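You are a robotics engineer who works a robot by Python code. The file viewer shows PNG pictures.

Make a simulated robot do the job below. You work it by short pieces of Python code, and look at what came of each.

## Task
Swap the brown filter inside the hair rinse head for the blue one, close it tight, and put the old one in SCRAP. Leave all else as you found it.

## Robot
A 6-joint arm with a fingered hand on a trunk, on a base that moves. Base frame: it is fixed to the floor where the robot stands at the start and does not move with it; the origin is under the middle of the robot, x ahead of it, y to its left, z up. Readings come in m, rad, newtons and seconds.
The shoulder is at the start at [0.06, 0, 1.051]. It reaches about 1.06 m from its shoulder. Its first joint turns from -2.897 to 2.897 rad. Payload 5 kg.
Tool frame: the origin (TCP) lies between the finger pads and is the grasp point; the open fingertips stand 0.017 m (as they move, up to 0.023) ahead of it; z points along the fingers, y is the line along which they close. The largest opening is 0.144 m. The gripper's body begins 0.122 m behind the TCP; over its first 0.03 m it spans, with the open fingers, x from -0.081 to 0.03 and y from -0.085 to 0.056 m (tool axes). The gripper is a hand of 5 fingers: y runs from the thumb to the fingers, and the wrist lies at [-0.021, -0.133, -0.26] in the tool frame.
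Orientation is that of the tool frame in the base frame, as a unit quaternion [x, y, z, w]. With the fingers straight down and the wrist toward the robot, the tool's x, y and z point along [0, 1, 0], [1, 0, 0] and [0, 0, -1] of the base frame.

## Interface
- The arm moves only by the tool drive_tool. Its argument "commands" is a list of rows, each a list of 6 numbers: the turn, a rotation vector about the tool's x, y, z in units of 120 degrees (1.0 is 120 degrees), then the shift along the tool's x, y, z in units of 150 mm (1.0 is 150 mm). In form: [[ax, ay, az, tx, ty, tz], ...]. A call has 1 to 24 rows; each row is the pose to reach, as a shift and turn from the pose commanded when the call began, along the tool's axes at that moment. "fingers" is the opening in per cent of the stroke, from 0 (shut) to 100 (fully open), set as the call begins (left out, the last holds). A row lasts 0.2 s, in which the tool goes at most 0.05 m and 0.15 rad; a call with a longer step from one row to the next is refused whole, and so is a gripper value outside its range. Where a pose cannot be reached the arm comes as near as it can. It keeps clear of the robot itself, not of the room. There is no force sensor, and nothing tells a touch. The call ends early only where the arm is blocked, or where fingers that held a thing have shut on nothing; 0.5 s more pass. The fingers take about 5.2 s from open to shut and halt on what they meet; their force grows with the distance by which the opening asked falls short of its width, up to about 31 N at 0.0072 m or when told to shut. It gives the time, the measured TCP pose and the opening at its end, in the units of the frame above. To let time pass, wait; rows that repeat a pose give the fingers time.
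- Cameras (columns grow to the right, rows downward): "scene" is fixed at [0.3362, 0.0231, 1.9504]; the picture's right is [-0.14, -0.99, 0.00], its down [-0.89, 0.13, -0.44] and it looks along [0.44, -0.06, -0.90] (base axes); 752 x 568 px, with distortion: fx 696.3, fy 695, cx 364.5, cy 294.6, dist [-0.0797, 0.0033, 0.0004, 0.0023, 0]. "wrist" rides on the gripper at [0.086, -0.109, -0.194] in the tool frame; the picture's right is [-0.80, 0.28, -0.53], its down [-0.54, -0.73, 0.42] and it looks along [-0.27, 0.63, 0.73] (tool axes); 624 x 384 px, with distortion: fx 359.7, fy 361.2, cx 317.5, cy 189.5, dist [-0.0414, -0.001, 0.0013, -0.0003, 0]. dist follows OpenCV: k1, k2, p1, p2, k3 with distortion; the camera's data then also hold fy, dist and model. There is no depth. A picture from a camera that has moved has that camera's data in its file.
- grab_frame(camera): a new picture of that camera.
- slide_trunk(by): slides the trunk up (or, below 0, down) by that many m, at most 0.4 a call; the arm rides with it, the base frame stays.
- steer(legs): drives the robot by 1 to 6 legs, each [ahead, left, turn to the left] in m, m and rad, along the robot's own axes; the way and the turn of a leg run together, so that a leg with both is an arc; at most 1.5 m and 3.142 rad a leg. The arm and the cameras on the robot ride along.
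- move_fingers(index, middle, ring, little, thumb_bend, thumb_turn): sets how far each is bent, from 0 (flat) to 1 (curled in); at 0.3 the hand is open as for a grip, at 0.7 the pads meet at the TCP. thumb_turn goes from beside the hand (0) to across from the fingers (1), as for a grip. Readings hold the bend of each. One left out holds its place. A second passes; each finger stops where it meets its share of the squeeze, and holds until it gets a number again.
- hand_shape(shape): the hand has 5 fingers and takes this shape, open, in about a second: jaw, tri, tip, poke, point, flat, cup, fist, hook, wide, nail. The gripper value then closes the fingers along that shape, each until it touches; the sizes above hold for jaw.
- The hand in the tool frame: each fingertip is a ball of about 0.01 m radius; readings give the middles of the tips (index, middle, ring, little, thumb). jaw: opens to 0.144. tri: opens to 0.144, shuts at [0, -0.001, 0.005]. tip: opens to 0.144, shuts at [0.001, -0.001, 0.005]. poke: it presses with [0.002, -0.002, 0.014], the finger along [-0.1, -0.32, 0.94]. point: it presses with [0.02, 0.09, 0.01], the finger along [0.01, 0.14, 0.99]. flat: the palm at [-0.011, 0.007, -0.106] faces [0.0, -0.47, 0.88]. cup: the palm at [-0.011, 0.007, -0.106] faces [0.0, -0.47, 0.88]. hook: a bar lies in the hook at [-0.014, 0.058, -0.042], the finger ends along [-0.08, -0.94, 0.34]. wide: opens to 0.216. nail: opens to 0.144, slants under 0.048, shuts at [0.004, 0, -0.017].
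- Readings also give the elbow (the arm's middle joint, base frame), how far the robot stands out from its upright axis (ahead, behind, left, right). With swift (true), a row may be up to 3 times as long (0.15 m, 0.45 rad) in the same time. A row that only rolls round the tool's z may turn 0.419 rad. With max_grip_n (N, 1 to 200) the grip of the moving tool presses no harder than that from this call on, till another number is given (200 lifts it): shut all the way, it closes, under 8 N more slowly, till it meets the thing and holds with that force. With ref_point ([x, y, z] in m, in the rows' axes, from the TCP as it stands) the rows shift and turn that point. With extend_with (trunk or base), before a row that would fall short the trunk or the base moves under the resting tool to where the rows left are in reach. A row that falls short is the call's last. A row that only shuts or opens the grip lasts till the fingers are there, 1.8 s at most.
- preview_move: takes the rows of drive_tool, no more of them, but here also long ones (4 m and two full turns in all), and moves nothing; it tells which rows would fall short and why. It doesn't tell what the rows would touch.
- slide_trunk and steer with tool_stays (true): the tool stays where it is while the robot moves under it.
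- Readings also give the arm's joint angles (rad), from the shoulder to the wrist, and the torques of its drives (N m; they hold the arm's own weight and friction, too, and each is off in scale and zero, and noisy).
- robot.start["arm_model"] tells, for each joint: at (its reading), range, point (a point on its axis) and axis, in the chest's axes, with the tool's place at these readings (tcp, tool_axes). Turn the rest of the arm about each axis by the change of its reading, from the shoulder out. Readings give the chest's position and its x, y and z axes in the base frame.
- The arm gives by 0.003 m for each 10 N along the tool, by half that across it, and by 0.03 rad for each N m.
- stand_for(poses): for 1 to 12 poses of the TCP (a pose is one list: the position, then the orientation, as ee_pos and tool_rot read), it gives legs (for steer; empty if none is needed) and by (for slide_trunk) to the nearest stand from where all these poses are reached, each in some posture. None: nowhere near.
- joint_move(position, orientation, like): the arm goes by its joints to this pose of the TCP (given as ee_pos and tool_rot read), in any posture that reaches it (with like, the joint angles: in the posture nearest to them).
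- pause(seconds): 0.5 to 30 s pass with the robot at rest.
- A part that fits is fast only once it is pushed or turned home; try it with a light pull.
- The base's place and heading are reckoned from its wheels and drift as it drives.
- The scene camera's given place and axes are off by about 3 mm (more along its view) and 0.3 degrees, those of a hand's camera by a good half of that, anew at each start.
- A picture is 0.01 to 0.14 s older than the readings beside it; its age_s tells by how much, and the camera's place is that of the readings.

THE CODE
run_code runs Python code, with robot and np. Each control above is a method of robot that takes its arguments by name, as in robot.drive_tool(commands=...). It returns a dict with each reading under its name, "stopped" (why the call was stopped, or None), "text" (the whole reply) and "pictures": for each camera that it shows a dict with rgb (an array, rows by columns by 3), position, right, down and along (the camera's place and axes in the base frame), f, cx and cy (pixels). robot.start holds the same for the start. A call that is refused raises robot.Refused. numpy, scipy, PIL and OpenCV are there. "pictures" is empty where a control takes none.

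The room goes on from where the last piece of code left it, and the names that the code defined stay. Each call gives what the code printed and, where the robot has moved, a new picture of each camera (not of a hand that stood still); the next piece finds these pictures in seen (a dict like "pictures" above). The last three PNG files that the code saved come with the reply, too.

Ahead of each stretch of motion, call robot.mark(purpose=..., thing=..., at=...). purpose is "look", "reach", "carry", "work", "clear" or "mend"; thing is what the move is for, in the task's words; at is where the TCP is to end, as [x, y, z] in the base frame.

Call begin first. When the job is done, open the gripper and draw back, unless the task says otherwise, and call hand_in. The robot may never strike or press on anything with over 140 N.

Request:
begin()

```text
The code runs in /workdir/runs/start0.
clock: 0.0
ee_pos: [0.4199, -0.2959, 1.1447]
tool_rot: [0.707, 0.707, 0.0, 0.001]
finger_gap: 0.1437
shape: jaw
bend: [0.3, 0.3, 0.3, 0.3, 0.3, 0.97]
fingertips: [[0.0094, 0.0806, 0.0045], [-0.0161, 0.082, 0.0056], [-0.0386, 0.083, 0.0003], [-0.0609, 0.0796, -0.0258], [-0.0006, -0.0827, 0.0025]]
joint angles: [0.953, -0.173, 0.0, 1.84, 0.195, 1.337, -1.487]
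joint torques: [0.41, -13.94, -0.09, -15.43, 2.07, -0.06, 0.1]
elbow: [0.0487, 0.0156, 1.4029]
trunk travel left (down, up): [-0.46, 0.13]
robot x, y, heading: [0.0019, 0.0022, 0.002]
stands out: [0.527, 0.319, 0.319, 0.385]
chest position: [0.001, -0.0002, 1.0504]
chest axes: [[1.0, 0.0, -0.0002], [0.0, 1.0, 0.0003], [0.0002, -0.0003, 1.0]]
at 0 s; pictures: scene, wrist
```

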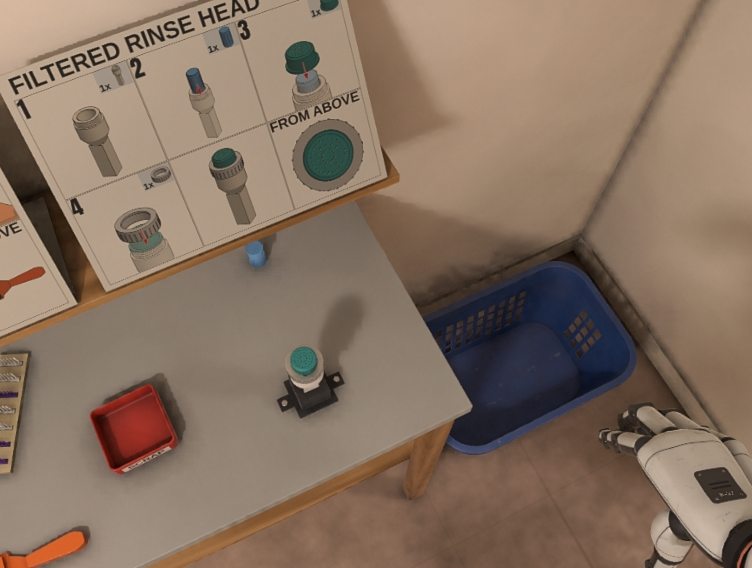

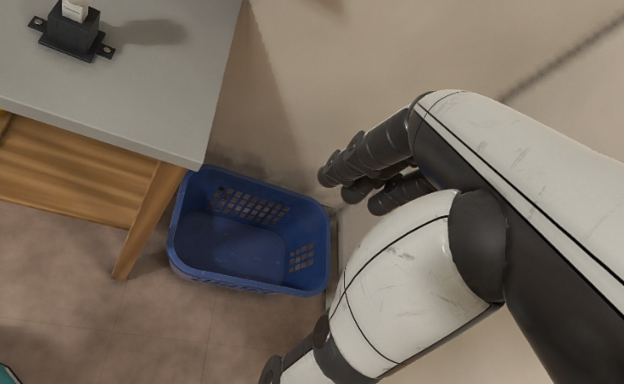

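```python
from PIL import Image
import cv2
print(robot.start.keys())
for k,v in robot.start.items():
    if k not in('pictures','text'): print(k,v)
P=robot.start['pictures']
for c in P:
    print({k:v for k,v in P[c].items() if k!='rgb'})
def crop(rgb,box,s,name):
    im=Image.fromarray(rgb).crop(box); im=im.resize((im.width*s,im.height*s),Image.BICUBIC); im.save(name)
crop(P['scene']['rgb'],(0,0,400,300),3,'a.png')
crop(P['scene']['rgb'],(250,320,370,440),8,'b.png')
crop(P['wrist']['rgb'],(0,0,200,120),6,'c.png')
```

```text
dict_keys(['stopped', 'text', 'clock', 'ee_pos', 'tool_rot', 'finger_gap', 'shape', 'bend', 'fingertips', 'joint angles', 'joint torques', 'elbow', 'trunk travel left (down, up)', 'robot x, y, heading', 'stands out', 'chest position', 'chest axes', 'pictures', 'arm_model'])
stopped None
clock 0.0
ee_pos [0.4199, -0.2959, 1.1447]
tool_rot [0.707, 0.707, 0.0, 0.001]
finger_gap 0.1437
shape jaw
bend [0.3, 0.3, 0.3, 0.3, 0.3, 0.97]
fingertips [[0.0094, 0.0806, 0.0045], [-0.0161, 0.082, 0.0056], [-0.0386, 0.083, 0.0003], [-0.0609, 0.0796, -0.0258], [-0.0006, -0.0827, 0.0025]]
joint angles [0.953, -0.173, 0.0, 1.84, 0.195, 1.337, -1.487]
joint torques [0.41, -13.94, -0.09, -15.43, 2.07, -0.06, 0.1]
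elbow [0.0487, 0.0156, 1.4029]
trunk travel left (down, up) [-0.46, 0.13]
robot x, y, heading [0.0019, 0.0022, 0.002]
stands out [0.527, 0.319, 0.319, 0.385]
chest position [0.001, -0.0002, 1.0504]
chest axes [[1.0, 0.0, -0.0002], [0.0, 1.0, 0.0003], [0.0002, -0.0003, 1.0]]
arm_model {'at': [0.95278, -0.17296, 0.0, 1.84028, 0.19618, 1.33675, -1.48615], 'range': [[-2.86234, 2.86234], [-1.46608, 2.05949], [0.0, 0.0], [0.03491, 2.56563], [-2.86234, 2.86234], [-2.86234, 2.86234], [-3.00197, 3.00197]], 'point': [[0.0598, 0.0002, -0.1714], [0.0598, 0.0003, 0.0003], [0.0492, 0.0152, 0.1048], [0.0467, 0.0185, 0.3554], [0.1246, -0.091, 0.3818], [0.2856, -0.3173, 0.355], [0.3277, -0.3174, 0.2991]], 'axis': [[0.0002, -0.0003, -1.0], [0.815, 0.5795, 0.0], [0.0, 0.0, 0.0], [0.815, 0.5795, 0.0], [0.5768, -0.8112, -0.096], [0.9901, 0.0732, 0.12], [0.602, -0.0003, -0.7985]], 'slides': [False, False, False, False, False, False, False], 'tcp': [0.4189, -0.2961, 0.0948], 'tool_axes': [[0.0, 1.0, -0.0003], [1.0, 0.0, 0.0002], [0.0002, -0.0003, -1.0]]}
{'position': array([0.3362, 0.0231, 1.9504]), 'right': array([-0.1409, -0.99  ,  0.    ]), 'down': array([-0.8886,  0.1265, -0.4409]), 'along': array([ 0.4365, -0.0621, -0.8976]), 'f': 696.3, 'cx': 364.5, 'cy': 294.6, 'fy': 695.0, 'dist': array([-0.0797,  0.0033,  0.0004,  0.0023,  0.    ]), 'model': 'radial', 'age_s': 0.027}
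{'position': array([ 0.3115, -0.2109,  1.3388]), 'right': array([ 0.2836, -0.7968,  0.5337]), 'down': array([-0.7255, -0.5422, -0.424 ]), 'along': array([ 0.627 , -0.267 , -0.7318]), 'f': 359.7, 'cx': 317.5, 'cy': 189.5, 'fy': 361.2, 'dist': array([-0.0414, -0.001 ,  0.0013, -0.0003,  0.    ]), 'model': 'radial', 'age_s': 0.023}
at 0 s; pictures: a.png, b.png, c.png
```

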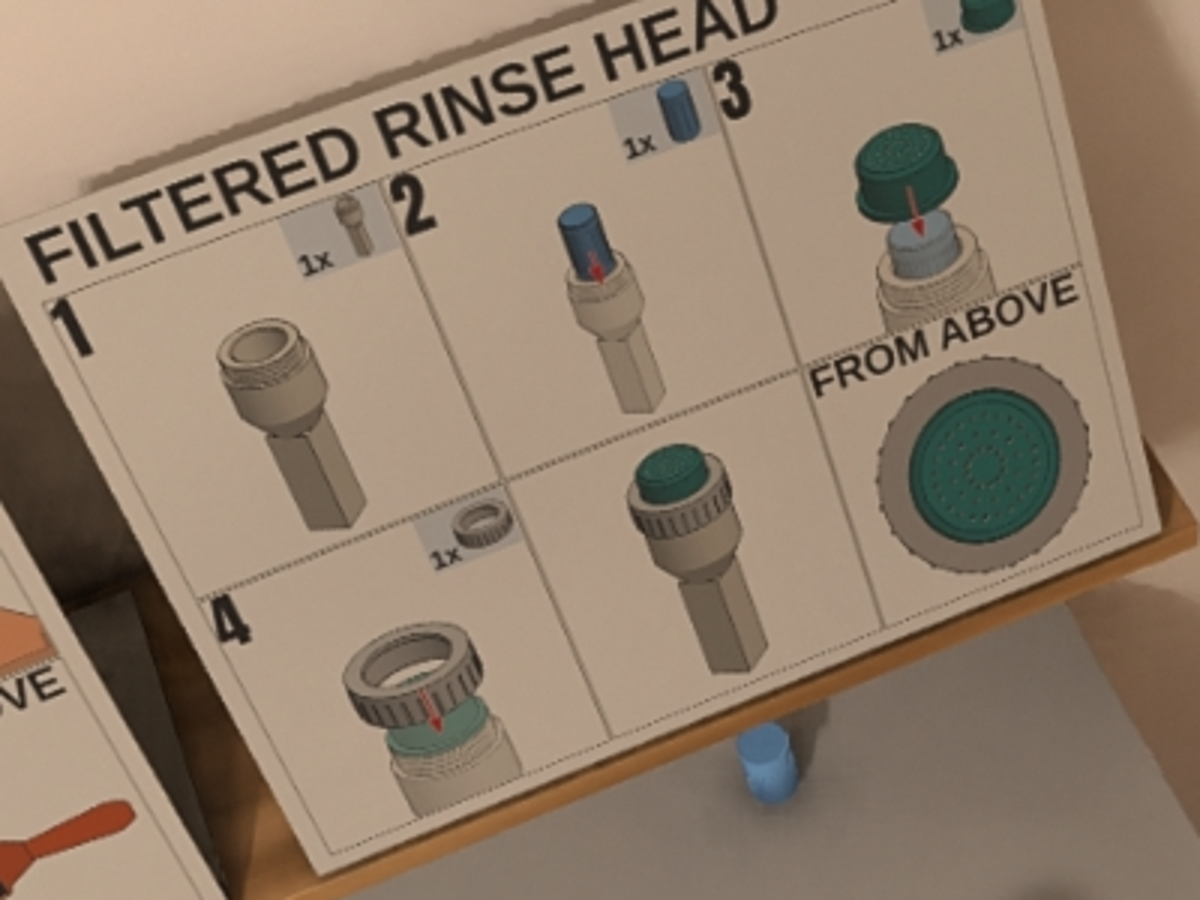

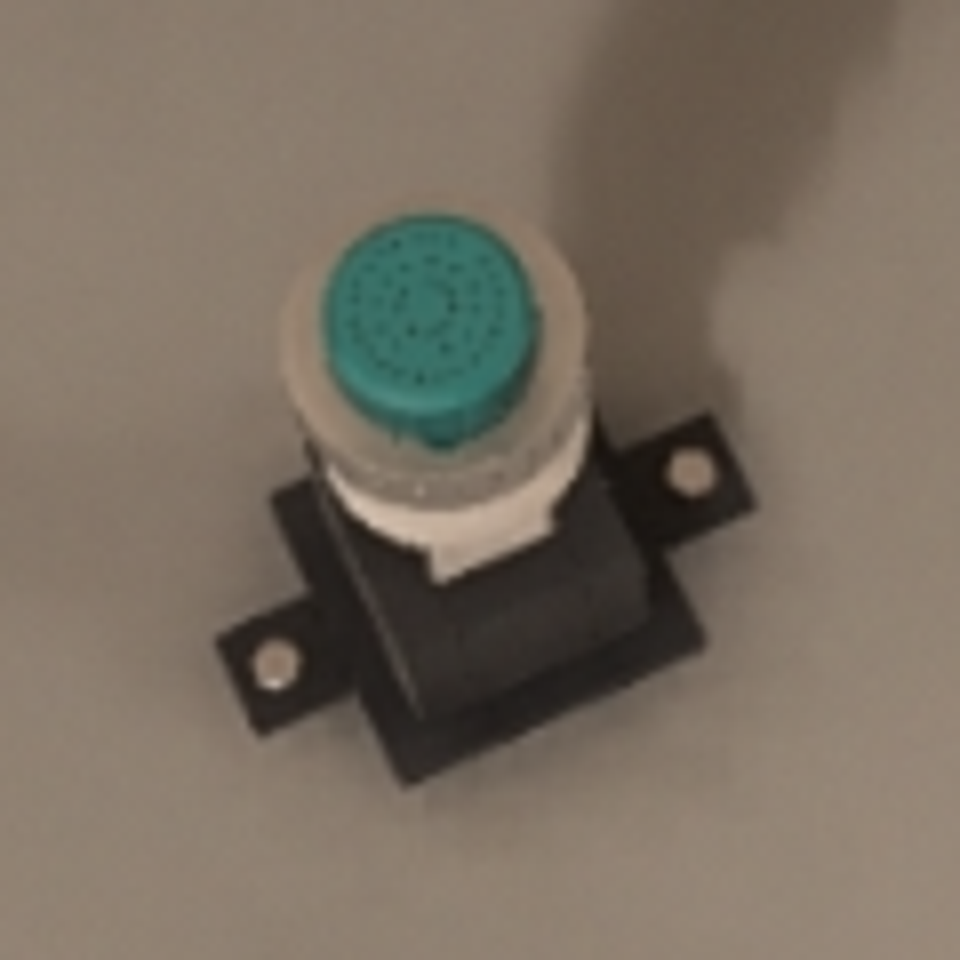

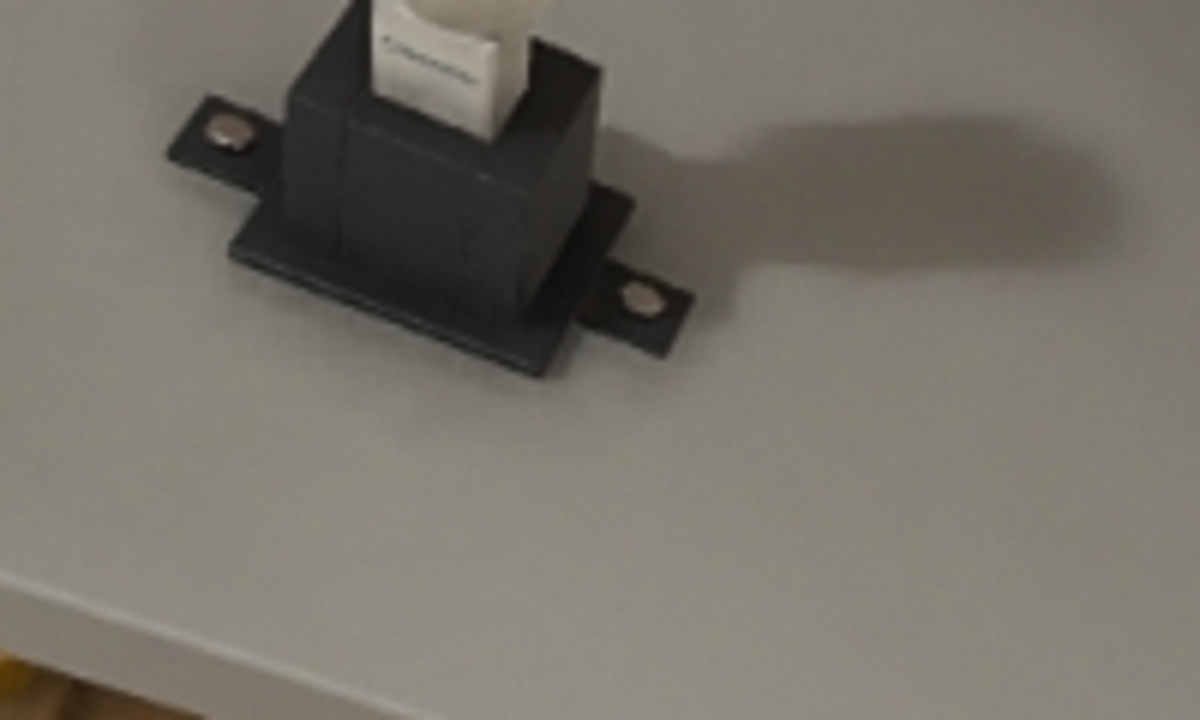

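```python
from scipy.spatial.transform import Rotation as Rot, Slerp
np.set_printoptions(precision=4,suppress=True,linewidth=160)
def Kd(c): return np.array([[c['f'],0,c['cx']],[0,c['fy'],c['cy']],[0,0,1.]]),np.array(c['dist'],float)
def Rc(c):
    M=np.array([c['right'],c['down'],c['along']],float).T
    u,s,vt=np.linalg.svd(M); return u@vt
def ray(c,uv):
    K,d=Kd(c); p=cv2.undistortPoints(np.array([[uv]],float),K,d)[0,0]
    v=Rc(c)@np.array([p[0],p[1],1]); return np.array(c['position'],float),v/np.linalg.norm(v)
def proj(c,X):
    K,d=Kd(c); X=np.atleast_2d(X).astype(float); Y=(X-c['position'])@Rc(c)
    return cv2.projectPoints(Y,np.zeros(3),np.zeros(3),K,d)[0][:,0]
def onz(c,uv,z):
    o,v=ray(c,uv); return o+v*(z-o[2])/v[2]
def tri(*obs):
    A=np.zeros((3,3));b=np.zeros(3);rs=[]
    for c,uv in obs:
        o,v=ray(c,uv);M=np.eye(3)-np.outer(v,v);A+=M;b+=M@o;rs.append((o,M))
    X=np.linalg.solve(A,b); return X,[round(float(np.linalg.norm(M@(X-o))),4) for o,M in rs]
S0,W0=P['scene'],P['wrist']
def cp(box,s,x,y): return (box[0]+x/s-.5,box[1]+y/s-.5)
print(tri((S0,cp((250,320),8,275,665)),(W0,cp((0,0),6,230,131))))
print(tri((S0,cp((250,320),8,691,471)),(W0,cp((0,0),6,643,298))))
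print(tri((S0,cp((250,320),8,408,787)),(W0,cp((0,0),6,230,258))))
print(tri((S0,cp((250,320),8,707,645)),(W0,cp((0,0),6,541,379))))
print('holder top',tri((S0,cp((250,320),8,643,565)),(W0,cp((0,0),6,527,187))))
print('handle',tri((S0,cp((250,320),8,438,585)),(W0,cp((0,0),6,373,92))))
print('handle',tri((S0,cp((250,320),8,553,531)),(W0,cp((0,0),6,490,139))))
print(tri((S0,(471,407)),(W0,(199,165))))
crop(S0['rgb'],(200,190,320,290),8,'a.png')
crop(S0['rgb'],(70,370,200,490),8,'b.png')
crop(S0['rgb'],(0,0,752,568),2,'c.png')
```

```text
(array([0.6878, 0.1067, 0.8618]), [0.0029, 0.0029])
(array([0.7178, 0.0182, 0.861 ]), [0.003, 0.003])
(array([0.6593, 0.0829, 0.8588]), [0.0033, 0.0033])
(array([0.6816, 0.0196, 0.8564]), [0.003, 0.003])
holder top (array([0.683 , 0.0296, 0.9108]), [0.0021, 0.0021])
handle (array([0.6865, 0.07  , 0.9042]), [0.0023, 0.0023])
handle (array([0.6942, 0.0465, 0.9049]), [0.0024, 0.0024])
(array([ 0.6438, -0.1949,  0.8414]), [0.0038, 0.0038])
at 0 s; pictures: a.png, b.png, c.png
```

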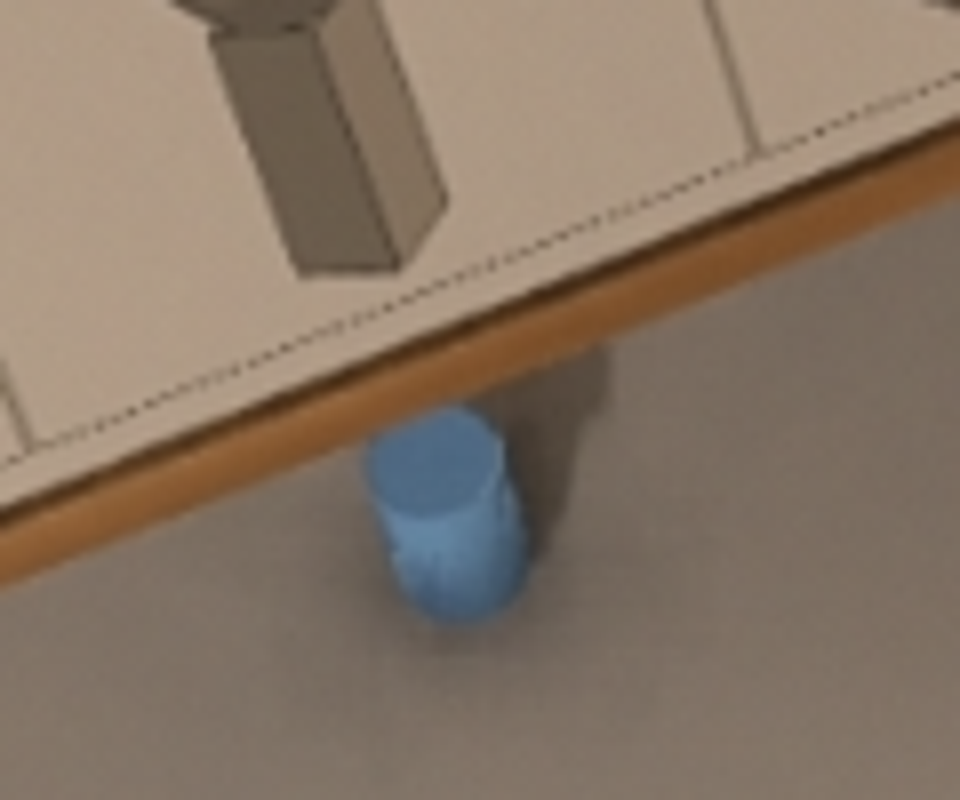

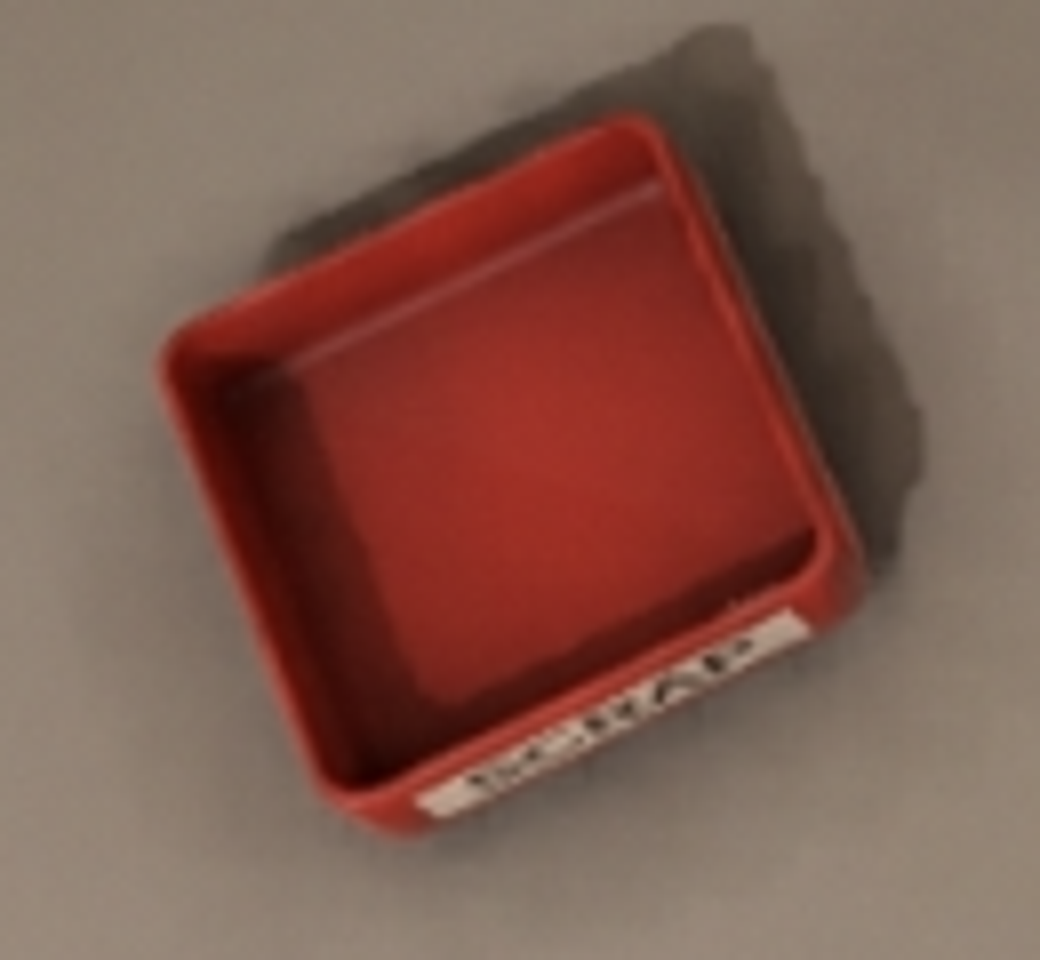

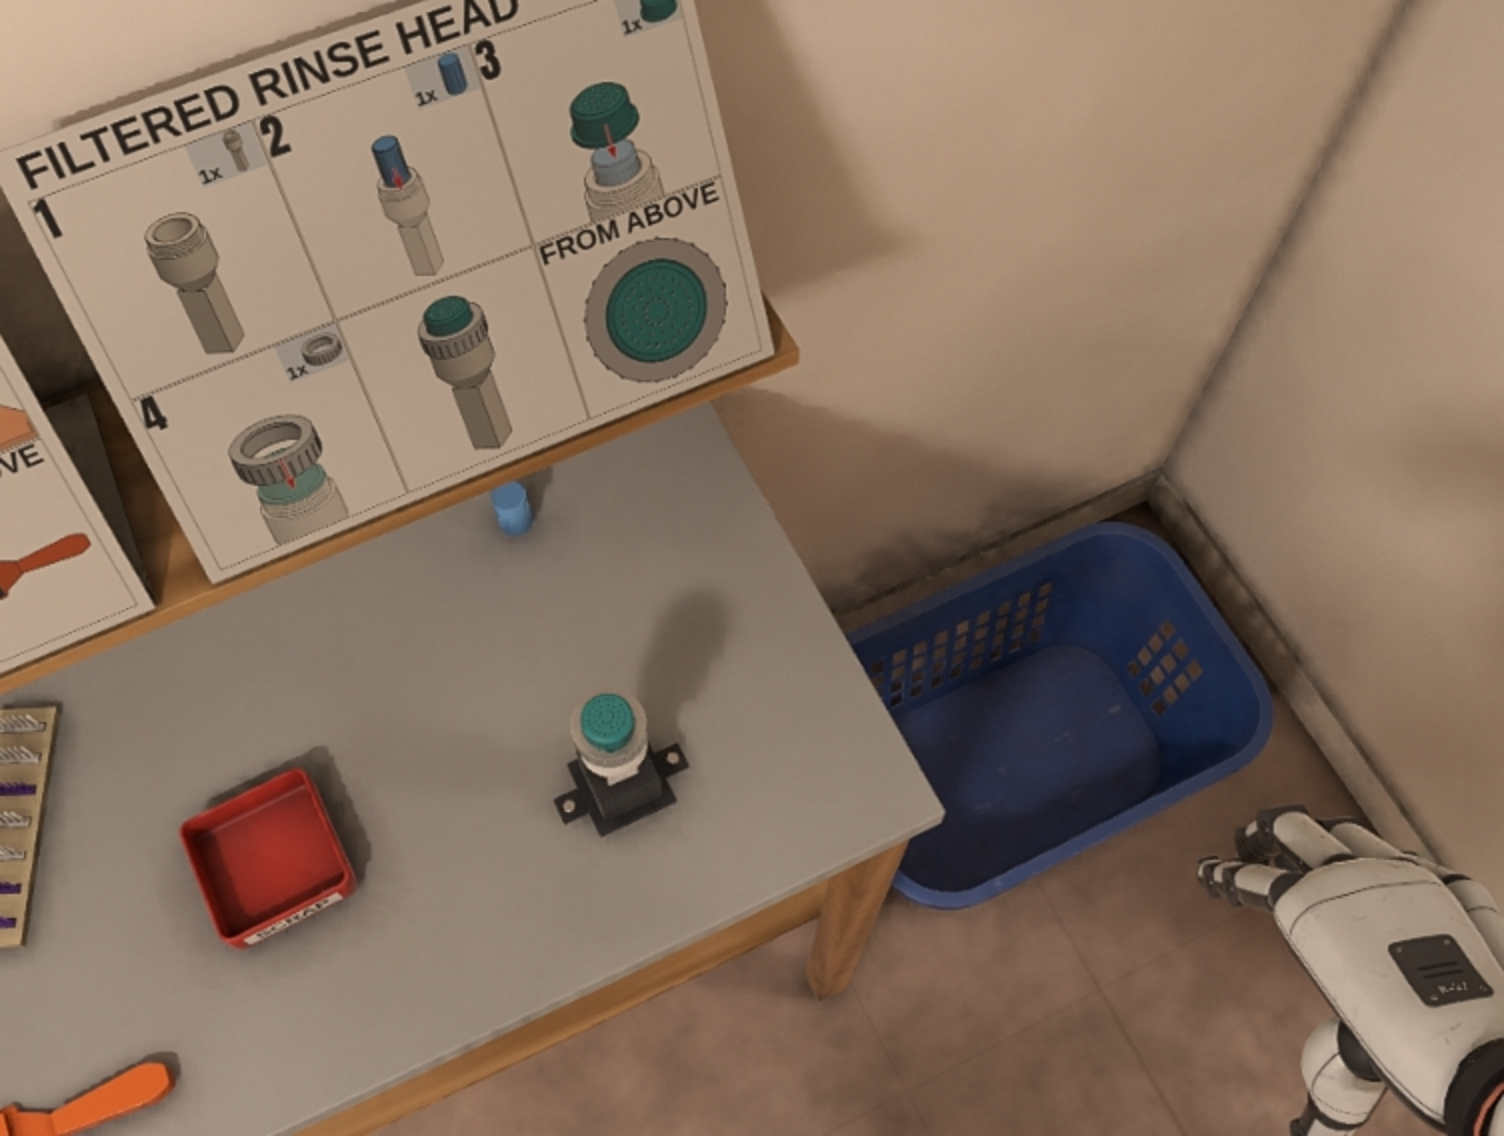

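```python
zt=0.854
a=onz(S0,cp((250,320),8,275,665),0.859);b=onz(S0,cp((250,320),8,691,471),0.859);print(a,b,(a+b)/2)
for z in (0.96,0.98,1.0,1.02):
    print(z,'cap',onz(S0,cp((250,320),8,428,306),z),'ring',onz(S0,cp((250,320),8,433,335),z), 'ringD',np.linalg.norm(onz(S0,cp((250,320),8,279,335),z)-onz(S0,cp((250,320),8,588,335),z)),'capD',np.linalg.norm(onz(S0,cp((250,320),8,324,320),z)-onz(S0,cp((250,320),8,538,320),z)))
print('blue base',onz(S0,cp((200,190),8,463,562),zt))
for z in (0.89,0.9,0.91): print('blue top',onz(S0,cp((200,190),8,434,460),z),np.linalg.norm(onz(S0,cp((200,190),8,366,460),z)-onz(S0,cp((200,190),8,503,460),z)))
for p in [(155,350),(645,100),(835,560),(335,815)]: print('scrap',onz(S0,cp((70,370),8,*p),zt+.04))
for p in [(471,407),(135,567),(356,203)]: print('table',onz(S0,p,zt))
print('floor',onz(S0,(577,250),0),onz(S0,(425,316),0),onz(S0,(700,440),0))
for z in (0.95,1.0,1.05,1.1,1.15,1.2): print('shelf',z,onz(S0,(399,177),z),onz(S0,(0,340),z),onz(S0,(382,147),z))
```

```text
[0.6912 0.1052 0.859 ] [0.7208 0.0162 0.859 ] [0.706  0.0607 0.859 ]
0.96 cap [0.725  0.0622 0.96  ] ring [0.719  0.0619 0.96  ] ringD 0.058663427163911964 capD 0.04067756553750338
0.98 cap [0.7171 0.0614 0.98  ] ring [0.7113 0.0611 0.98  ] ringD 0.057478786066094696 capD 0.039856128430526355
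1.0 cap [0.7093 0.0606 1.    ] ring [0.7035 0.0603 1.    ] ringD 0.056294144968277414 capD 0.03903469132354931
1.02 cap [0.7014 0.0598 1.02  ] ring [0.6958 0.0595 1.02  ] ringD 0.05510950387046013 capD 0.03821325421657224
blue base [0.9661 0.1287 0.854 ]
blue top [0.9721 0.1298 0.89  ] 0.03034169283996104
blue top [0.9661 0.1288 0.9   ] 0.030055558429927423
blue top [0.9601 0.1278 0.91  ] 0.029769424019893846
scrap [0.7039 0.4124 0.894 ]
scrap [0.7433 0.3136 0.894 ]
scrap [0.6437 0.2778 0.894 ]
scrap [0.6063 0.3755 0.894 ]
table [ 0.6425 -0.1957  0.854 ]
table [0.4666 0.3529 0.854 ]
table [ 1.0618 -0.064   0.854 ]
floor [ 1.3476 -0.8166  0.    ] [ 1.1858 -0.2857  0.    ] [ 0.6856 -1.0022  0.    ]
shelf 0.95 [ 1.0417 -0.1382  0.95  ] [0.8249 0.5399 0.95  ] [ 1.111  -0.1188  0.95  ]
shelf 1.0 [ 1.0064 -0.1301  1.    ] [0.8004 0.514  1.    ] [ 1.0723 -0.1117  1.    ]
shelf 1.05 [ 0.9712 -0.1221  1.05  ] [0.776  0.4882 1.05  ] [ 1.0336 -0.1046  1.05  ]
shelf 1.1 [ 0.9359 -0.114   1.1   ] [0.7516 0.4624 1.1   ] [ 0.9949 -0.0975  1.1   ]
shelf 1.15 [ 0.9007 -0.106   1.15  ] [0.7272 0.4366 1.15  ] [ 0.9561 -0.0904  1.15  ]
shelf 1.2 [ 0.8654 -0.0979  1.2   ] [0.7027 0.4107 1.2   ] [ 0.9174 -0.0833  1.2   ]
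at 0 s; pictures: none, as the robot has not moved
```

```python
th=np.radians(17.8);U=np.array([np.cos(th),np.sin(th),0]);V=np.array([-np.sin(th),np.cos(th),0]);Z=np.array([0,0,1.])
def uvz(X): return np.array([X@U,X@V,X[2]])
def xyz(u,v,z): return u*U+v*V+z*Z
def onp(c,uv,n,d):
    o,v=ray(c,uv); return o+v*(d-o@n)/(v@n)
for uw in (1.03,1.05,1.08):
    tl=onp(S0,(-2,76),U,uw); bl=onp(S0,(107,292),V,tl@V); print(uvz(tl),uvz(bl),uvz(onz(S0,(387,177),bl[2])))
print(tri((S0,(575,252)),(W0,(329,215))))
crop(W0['rgb'],(0,0,624,384),2,'a.png')
AM=robot.start['arm_model']
def fk(q,chest=np.array([0.001,-0.0002,1.0504]),CA=np.eye(3),allp=False):
    R=np.eye(3);t=np.zeros(3);pts=[]
    for i in range(7):
        p=np.array(AM['point'][i]);a=np.array(AM['axis'][i]);pts.append(R@p+t)
        if np.linalg.norm(a)<.5: continue
        Ri=Rot.from_rotvec(a/np.linalg.norm(a)*(q[i]-AM['at'][i])).as_matrix()
        t=t+R@(p-Ri@p);R=R@Ri
    p=chest+CA@(R@np.array(AM['tcp'])+t);M=CA@R@np.array(AM['tool_axes']).T
    return (p,M,[chest+CA@x for x in pts]) if allp else (p,M)
print(fk(AM['at'],allp=True))
```

```text
[1.03   0.0529 1.3606] [0.8532 0.0529 1.114 ] [ 0.8552 -0.3737  1.114 ]
[1.05   0.0567 1.3438] [0.8682 0.0567 1.0902] [ 0.8702 -0.382   1.0902]
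[1.08   0.0624 1.3186] [0.8907 0.0624 1.0545] [ 0.8928 -0.3945  1.0545]
(array([ 1.2981, -0.7705,  0.0834]), [0.0019, 0.0019])
(array([ 0.4199, -0.2963,  1.1452]), array([[ 0.    ,  1.    ,  0.0002],
       [ 1.    ,  0.    , -0.0003],
       [-0.0003,  0.0002, -1.    ]]), [array([0.0608, 0.    , 0.879 ]), array([0.0608, 0.0001, 1.0507]), array([0.0502, 0.015 , 1.1552]), array([0.0477, 0.0183, 1.4058]), array([ 0.1256, -0.0912,  1.4322]), array([ 0.2866, -0.3175,  1.4054]), array([ 0.3287, -0.3176,  1.3495])])
at 0 s; pictures: a.png
```

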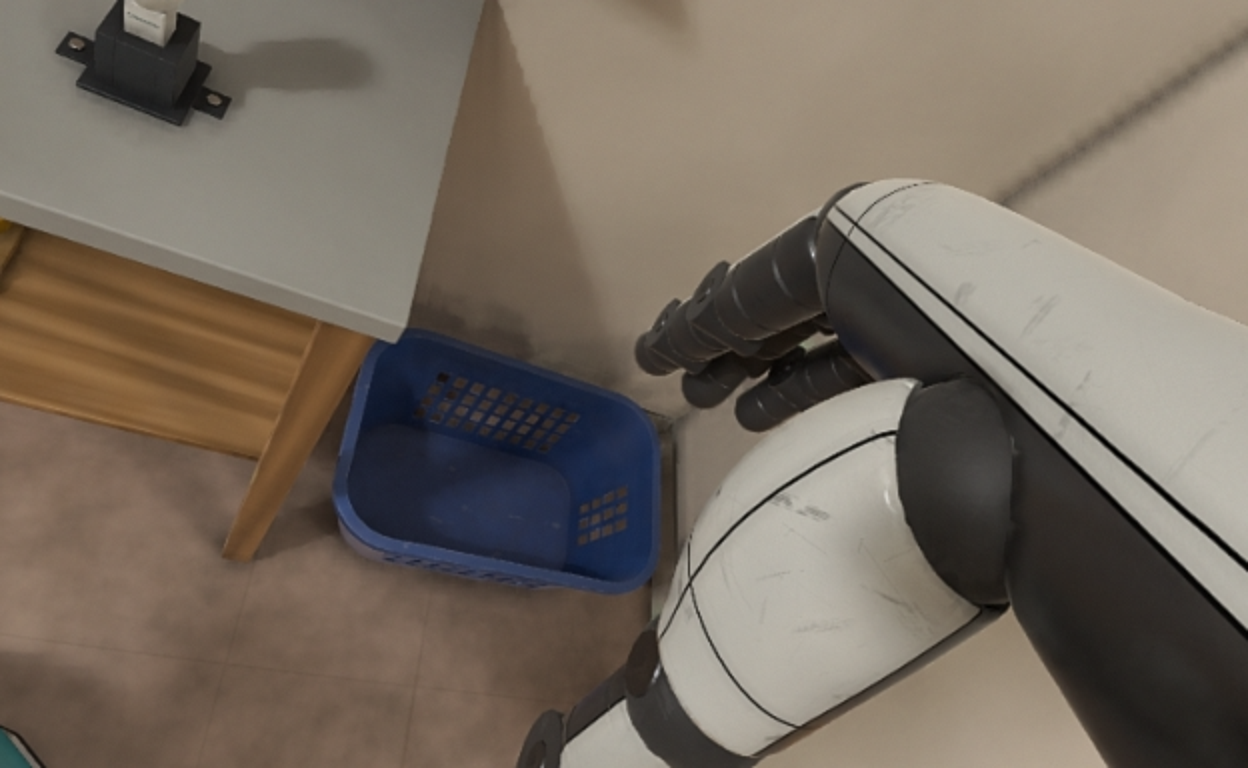

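```python
from scipy.optimize import least_squares
RD=np.array([[0,1,0],[1,0,0],[0,0,-1.]]).T
def Rz(a): return Rot.from_rotvec([0,0,a]).as_matrix()
def Rt(psi,tilt=0):  # degrees; tilt>0: fingers point away from the wrist side
    return Rz(np.radians(psi))@Rot.from_rotvec([0,-np.radians(tilt),0]).as_matrix()@RD
idx=[0,1,3,4,5,6];RG=np.array(AM['range'])
def ik(p,M,q0,chest=np.array([0.001,-0.0002,1.0504]),CA=np.eye(3)):
    def f(x):
        q=np.zeros(7);q[idx]=x;pp,MM=fk(q,chest,CA)
        return np.r_[pp-p,0.3*Rot.from_matrix(MM@M.T).as_rotvec()]
    s=least_squares(f,np.clip(np.array(q0)[idx],RG[idx,0]+1e-4,RG[idx,1]-1e-4),bounds=(RG[idx,0],RG[idx,1]))
    q=np.zeros(7);q[idx]=s.x;return q,np.linalg.norm(s.fun)
H=np.array([0.705,0.061,0.997])
for ch in ([0,0,1.05],[0,0,1.17],[0.08,0.02,1.17]):
  print(ch)
  for sg in (-1,1):
    q=np.array(AM['at'])
    for psi in range(0,sg*260,sg*20):
        q,e=ik(H,Rt(psi),q,np.array(ch)); print(psi,q[idx].round(2),round(e,3),fk(q,np.array(ch),allp=True)[2][3].round(2))
        if e>.003:break
```

```text
[0, 0, 1.05]
0 [-0.08  0.24  1.74 -0.25  0.6  -0.01] 0.0 [0.18 0.01 1.38]
-20 [-0.17  0.26  1.72 -0.71  0.76  0.65] 0.0 [0.19 0.02 1.38]
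-40 [-0.24  0.32  1.63 -0.95  1.05  1.01] 0.0 [0.21 0.04 1.37]
-60 [-0.29  0.43  1.47 -1.08  1.38  1.2 ] 0.0 [0.24 0.05 1.36]
-80 [-0.3   0.57  1.27 -1.17  1.73  1.3 ] 0.0 [0.27 0.07 1.33]
-100 [-0.29  0.73  1.01 -1.29  2.11  1.33] 0.0 [0.31 0.08 1.29]
-120 [-0.26  0.93  0.67 -1.57  2.63  1.18] 0.0 [0.36 0.08 1.23]
-140 [-0.22  0.96  0.63 -1.63  2.86  1.28] 0.023 [0.36 0.07 1.22]
0 [-0.08  0.24  1.74 -0.25  0.6  -0.01] 0.0 [0.18 0.01 1.38]
20 [ 0.01  0.28  1.69  0.21  0.69 -0.79] 0.0 [ 0.19 -0.    1.38]
40 [ 0.07  0.36  1.58  0.37  0.95 -1.37] 0.0 [ 0.22 -0.01  1.37]
60 [ 0.11  0.48  1.4   0.33  1.27 -1.78] 0.0 [ 0.26 -0.02  1.35]
80 [ 0.12  0.63  1.18  0.18  1.61 -2.15] 0.0 [ 0.3  -0.03  1.31]
100 [ 0.1   0.8   0.9  -0.04  2.   -2.52] 0.0 [ 0.34 -0.03  1.27]
120 [ 0.06  0.99  0.56 -0.4   2.47 -3.  ] 0.004 [ 0.38 -0.02  1.21]
[0, 0, 1.17]
0 [-0.08  0.38  1.86 -0.26  0.29  0.17] 0.0 [0.23 0.01 1.48]
-20 [-0.17  0.4   1.84 -0.9   0.51  1.02] 0.0 [0.23 0.03 1.48]
-40 [-0.24  0.46  1.75 -1.06  0.82  1.32] 0.0 [0.25 0.05 1.47]
-60 [-0.29  0.56  1.6  -1.09  1.15  1.47] 0.0 [0.27 0.06 1.45]
-80 [-0.3   0.68  1.4  -1.11  1.48  1.56] 0.0 [0.3  0.08 1.42]
-100 [-0.29  0.82  1.16 -1.14  1.82  1.61] 0.0 [0.33 0.08 1.38]
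-120 [-0.26  0.97  0.89 -1.21  2.18  1.62] 0.0 [0.36 0.08 1.34]
-140 [-0.22  1.16  0.55 -1.43  2.67  1.49] 0.0 [0.39 0.07 1.28]
-160 [-0.17  1.19  0.49 -1.43  2.86  1.63] 0.014 [0.4  0.06 1.26]
0 [-0.08  0.38  1.86 -0.26  0.29  0.17] 0.0 [0.23 0.01 1.48]
20 [ 0.01  0.42  1.81  0.53  0.42 -1.  ] 0.0 [ 0.24 -0.    1.48]
40 [ 0.07  0.49  1.7   0.62  0.72 -1.55] 0.0 [ 0.26 -0.01  1.46]
60 [ 0.11  0.6   1.53  0.51  1.04 -1.91] 0.0 [ 0.29 -0.02  1.44]
80 [ 0.11  0.73  1.32  0.32  1.38 -2.22] 0.0 [ 0.32 -0.03  1.41]
100 [ 0.1   0.87  1.07  0.1   1.72 -2.53] 0.0 [ 0.35 -0.03  1.37]
120 [ 0.06  1.03  0.78 -0.19  2.1  -2.9 ] 0.0 [ 0.38 -0.02  1.32]
140 [-0.03  0.96  0.89 -0.29  2.03 -3.  ] 0.058 [0.37 0.01 1.34]
[0.08, 0.02, 1.17]
0 [-0.04  0.19  2.13 -0.21  0.2   0.14] 0.0 [0.25 0.03 1.51]
-20 [-0.15  0.21  2.11 -1.02  0.43  1.18] 0.0 [0.25 0.04 1.51]
-40 [-0.24  0.27  2.03 -1.13  0.75  1.46] 0.0 [0.27 0.05 1.5 ]
-60 [-0.29  0.36  1.9  -1.12  1.06  1.6 ] 0.0 [0.29 0.07 1.49]
-80 [-0.31  0.47  1.74 -1.1   1.36  1.69] 0.0 [0.32 0.08 1.47]
-100 [-0.3   0.58  1.56 -1.07  1.64  1.78] 0.0 [0.36 0.09 1.44]
-120 [-0.27  0.69  1.37 -1.05  1.91  1.86] 0.0 [0.39 0.09 1.42]
-140 [-0.22  0.79  1.2  -1.03  2.14  1.96] 0.0 [0.41 0.08 1.39]
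-160 [-0.15  0.87  1.08 -0.98  2.32  2.1 ] 0.0 [0.43 0.07 1.37]
-180 [-0.09  0.9   1.01 -0.84  2.39  2.33] 0.0 [0.44 0.05 1.36]
-200 [-0.02  0.89  1.03 -0.61  2.3   2.66] 0.0 [0.44 0.03 1.36]
-220 [ 0.05  0.84  1.12 -0.35  2.13  3.  ] 0.004 [0.43 0.01 1.38]
0 [-0.04  0.19  2.13 -0.21  0.2   0.14] 0.0 [0.25 0.03 1.51]
20 [ 0.06  0.23  2.08  0.74  0.38 -1.23] 0.0 [0.26 0.01 1.51]
40 [ 0.13  0.31  1.97  0.74  0.69 -1.72] 0.0 [0.28 0.   1.5 ]
60 [ 0.16  0.41  1.82  0.58  0.99 -2.04] 0.0 [ 0.31 -0.01  1.48]
80 [ 0.17  0.52  1.65  0.38  1.29 -2.32] 0.0 [ 0.35 -0.01  1.46]
100 [ 0.14  0.64  1.46  0.16  1.58 -2.6 ] 0.0 [ 0.38 -0.01  1.43]
120 [ 0.1   0.74  1.29 -0.08  1.86 -2.91] 0.0 [ 0.41 -0.01  1.4 ]
140 [-0.01  0.74  1.27 -0.24  1.88 -3.  ] 0.05 [0.41 0.02 1.4 ]
at 0 s; pictures: none, as the robot has not moved
```

```python
class St: pass
st=St(); st.p=np.array([0.4199,-0.2961,1.1450]); st.R=RD.copy(); st.r=robot.start
def meas(r=None):
    r=r or st.r; return np.array(r['ee_pos']),Rot.from_quat(r['tool_rot']).as_matrix()
def yaw(M): return np.degrees(np.arctan2(-M[0,0],M[1,0]))
def rep(r):
    p,M=meas(r)
    print('t',r['clock'],'stop',r['stopped'],'p',p,'dp',p-st.p,'drot',Rot.from_matrix(M@st.R.T).as_rotvec().round(3),'yaw',round(yaw(M),1),'gap',r['finger_gap'])
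    print('  tips',r['fingertips'],'bend',r['bend']);print('  q',r['joint angles'],'tau',r['joint torques'],'trunk',r['trunk travel left (down, up)'])
def torows(poses):
    return [list(map(float,np.r_[Rot.from_matrix(st.R.T@M).as_rotvec()/np.radians(120),st.R.T@(p-st.p)/0.15])) for p,M in poses]
def run(poses,quiet=False,**kw):
    for i in range(0,len(poses),24):
        ch=poses[i:i+24]
        r=robot.drive_tool(commands=torows(ch),**kw); st.r=r
        if r['stopped']:
            print(r['text']); st.p,st.R=meas(r); return r
        st.p,st.R=np.array(ch[-1][0],float),ch[-1][1].copy()
    if not quiet: rep(r)
    return r
def path(wps,dl=0.04,da=0.13,blend=2,ease=True,nmin=1):
    # polyline through the waypoints, corners rounded, eased at both ends
    W=[(st.p,st.R)]+[(np.array(w[0],float),w[1]) for w in wps]
    T=[0]
    for (a,A),(b,B),w in zip(W,W[1:],wps):
        d=w[2] if len(w)>2 else dl
        T.append(T[-1]+max(np.linalg.norm(b-a)/d,Rot.from_matrix(A.T@B).magnitude()/da,1e-3))
    n=max(nmin,int(np.ceil(T[-1]))); T=np.array(T)*n/T[-1]
    sl=Slerp(T,Rot.from_matrix([w[1] for w in W]));PP=np.array([w[0] for w in W])
    out=[]
    for k in range(1,n+blend+1):
        ts=np.clip(np.linspace(k-blend,k,9),0,T[-1])
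        out.append((np.array([np.interp(ts,T,PP[:,j]).mean() for j in range(3)]),sl(ts).mean().as_matrix()))
    return out
def go(wps,dl=0.04,da=0.13,blend=2,nmin=1,**kw): return run(path(wps,dl,da,blend,nmin=nmin),**kw)
robot.mark(purpose='reach',thing='ring of the hair rinse head',at=[0.705,0.061,0.997])
r=robot.hand_shape(shape='tri');rep(r)
r=go([([0.655,0.0,1.11],Rt(-30))],fingers=65)
W1=r['pictures'].get('wrist');print(r['pictures'].keys())
```

```text
t 0.9 stop None p [ 0.4197 -0.2959  1.1449] dp [-0.0002  0.0002 -0.0001] drot [-0.001 -0.001 -0.003] yaw -0.2 gap 0.1433
  tips [[0.012, 0.081, 0.0051], [-0.0122, 0.0817, 0.0063], [-0.037, -0.0101, -0.0757], [-0.0519, -0.0131, -0.0797], [-0.0006, -0.0827, 0.0025]] bend [0.3, 0.3, 0.94, 0.93, 0.31, 0.97]
  q [0.953, -0.175, 0.0, 1.841, 0.195, 1.335, -1.485] tau [0.18, -13.27, -0.38, -15.09, 2.1, -0.09, 0.04] trunk [-0.46, 0.13]
t 4.5 stop None p [ 0.6553 -0.0003  1.1114] dp [ 0.0003 -0.0003  0.0014] drot [ 0.    -0.004  0.002] yaw -29.9 gap 0.0956
  tips [[0.0121, 0.0563, 0.0054], [-0.0133, 0.0574, 0.0057], [-0.0356, -0.0094, -0.0791], [-0.052, -0.0117, -0.0878], [0.0001, -0.0586, 0.0055]] bend [0.44, 0.44, 0.95, 0.96, 0.43, 0.99]
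  q [-0.101, 0.058, 0.0, 1.682, -0.747, 1.058, 0.536] tau [0.61, -19.75, -0.14, -15.61, -1.41, -1.71, 0.07] trunk [-0.46, 0.13]
dict_keys([])
at 4 s; pictures: scene, wrist
```

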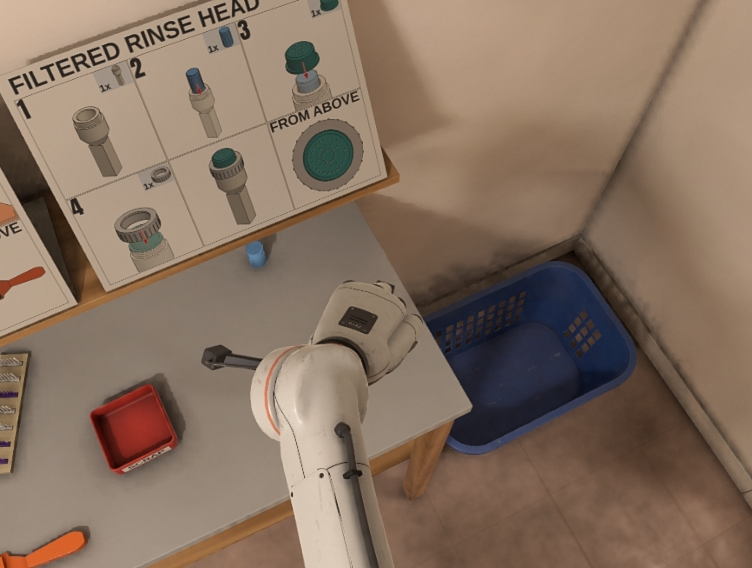

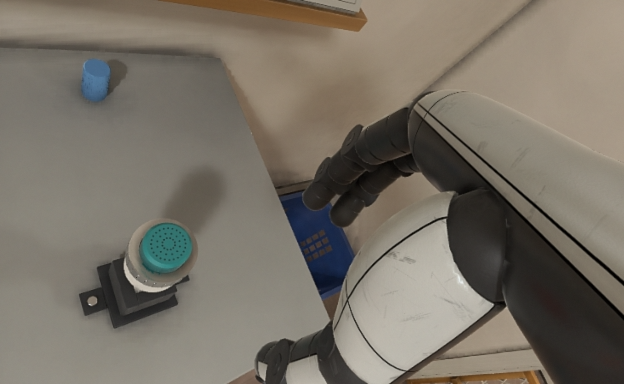

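```python
W1=seen['wrist'];S1=seen['scene'];pose1=meas()
crop(W1['rgb'],(70,205,210,335),8,'a.png')
crop(W1['rgb'],(60,40,140,115),10,'b.png')
crop(W1['rgb'],(300,0,400,60),10,'c.png')
```

```text
at 4 s; pictures: a.png, b.png, c.png
```

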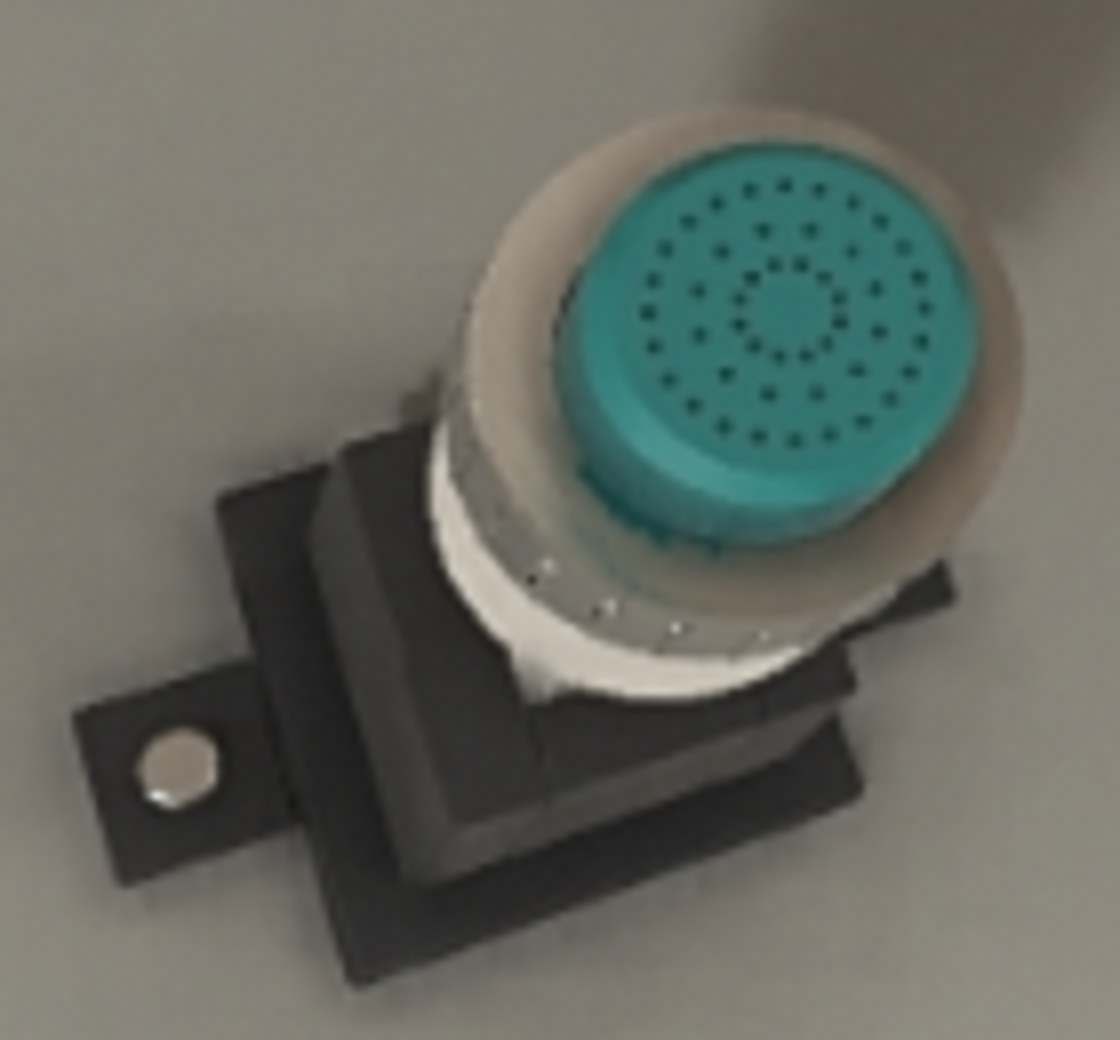

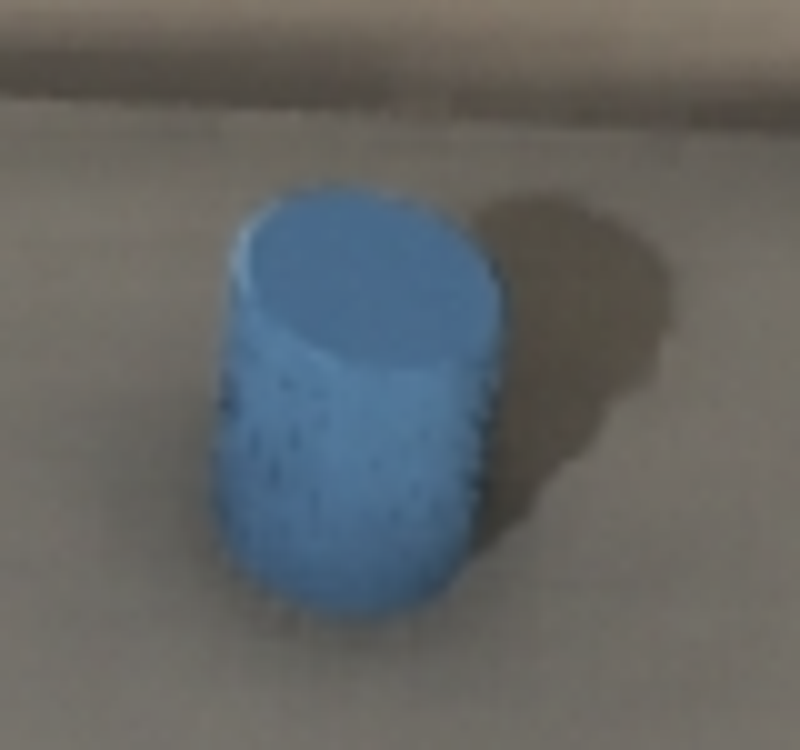

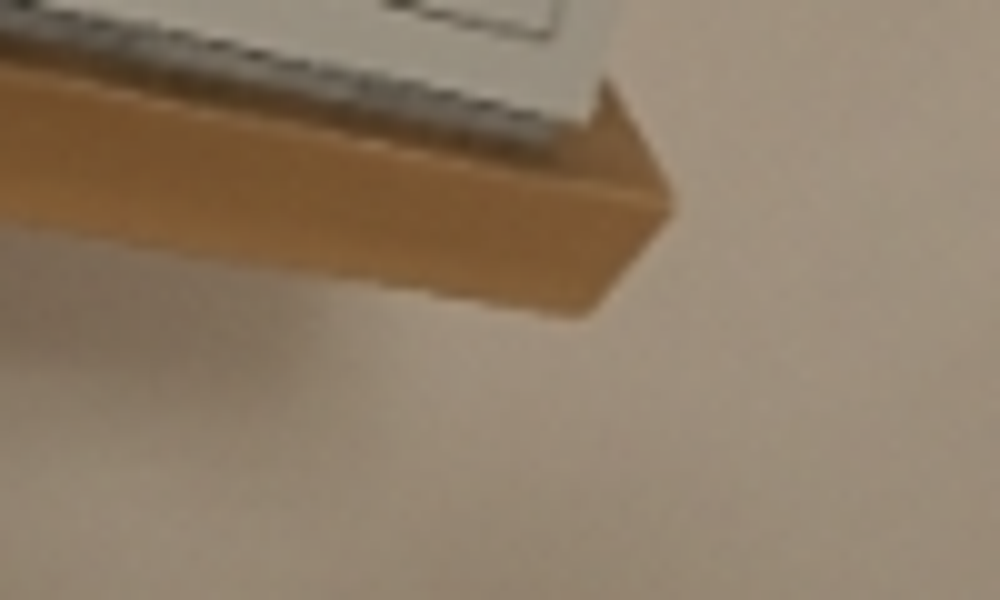

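```python
B=(70,205)
print('screw',tri((W1,cp(B,8,179,766)),(W0,cp((0,0),6,230,131))),tri((W1,cp(B,8,179,766)),(S0,cp((250,320),8,275,665))))
print('corner',tri((W1,cp(B,8,356,990)),(W0,cp((0,0),6,230,258))))
print('corner',tri((W1,cp(B,8,862,798)),(W0,cp((0,0),6,541,379))))
print('holder',tri((W1,cp(B,8,450,832)),(W0,cp((0,0),6,290,95))))
print('cap',tri((W1,cp(B,8,789,311)),(S0,cp((250,320),8,428,306))))
print('ring',tri((W1,cp(B,8,746,362)),(S0,cp((250,320),8,433,335))))
for z in (0.98,0.99,1.0,1.01): print(z,onz(W1,cp(B,8,789,311),z),onz(W1,cp(B,8,746,362),z))
print('blue top',tri((W1,cp((60,40),10,370,277)),(S0,cp((200,190),8,434,460))))
print('blue bot',tri((W1,cp((60,40),10,343,530)),(S0,cp((200,190),8,463,562))))
X,e=tri((W1,cp((300,0),10,675,205)),(S0,(399,174)));print('shelf',X,uvz(X),e)
print(uvz(onp(W1,cp((300,0),10,585,320),U,X@U)))
print('table back',uvz(onz(W1,(220,57),zt)),uvz(onz(W1,(0,47),zt)))
```

```text
screw (array([0.69  , 0.1122, 0.8556]), [0.0001, 0.0001]) (array([0.695 , 0.1092, 0.8403]), [0.0033, 0.0033])
corner (array([0.6608, 0.0889, 0.8519]), [0.0004, 0.0004])
corner (array([0.6821, 0.0236, 0.8519]), [0.0003, 0.0003])
holder (array([0.673 , 0.0835, 0.8995]), [0.0008, 0.0008])
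cap (array([0.7142, 0.0617, 0.9826]), [0.0018, 0.0018])
ring (array([0.7145, 0.0623, 0.965 ]), [0.0024, 0.0024])
0.98 [0.7133 0.0616 0.98  ] [0.7074 0.0661 0.98  ]
0.99 [0.71   0.0637 0.99  ] [0.7042 0.068  0.99  ]
1.0 [0.7066 0.0658 1.    ] [0.7011 0.07   1.    ]
1.01 [0.7033 0.0679 1.01  ] [0.6979 0.0719 1.01  ]
blue top (array([0.9758, 0.1333, 0.886 ]), [0.0033, 0.0033])
blue bot (array([0.986 , 0.134 , 0.8213]), [0.0022, 0.0022])
shelf [ 0.9245 -0.1102  1.1252] [ 0.8465 -0.3875  1.1252] [0.0011, 0.0011]
[ 0.8465 -0.3866  1.1093]
table back [ 1.0305 -0.3768  0.854 ] [ 1.0286 -0.0736  0.854 ]
at 4 s; pictures: none, as the robot has not moved
```

```python
robot.mark(purpose='reach',thing='ring of the hair rinse head',at=[0.705,0.067,0.986])
r=go([([0.705,0.067,1.05],Rt(-88))])
```

```text
t 6.9 stop None p [0.7052 0.0664 1.0497] dp [ 0.0002 -0.0006 -0.0003] drot [-0.004 -0.002 -0.001] yaw -88.1 gap 0.0956
  tips [[0.0121, 0.0563, 0.0054], [-0.0133, 0.0574, 0.0057], [-0.0356, -0.0094, -0.0791], [-0.052, -0.0117, -0.0878], [0.0001, -0.0586, 0.0055]] bend [0.44, 0.44, 0.95, 0.96, 0.43, 0.99]
  q [-0.312, 0.618, 0.0, 1.061, -1.297, 2.023, 1.183] tau [0.77, -28.38, -0.21, -13.38, -2.58, -0.58, 0.08] trunk [-0.46, 0.13]
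at 7 s; pictures: scene, wrist
```

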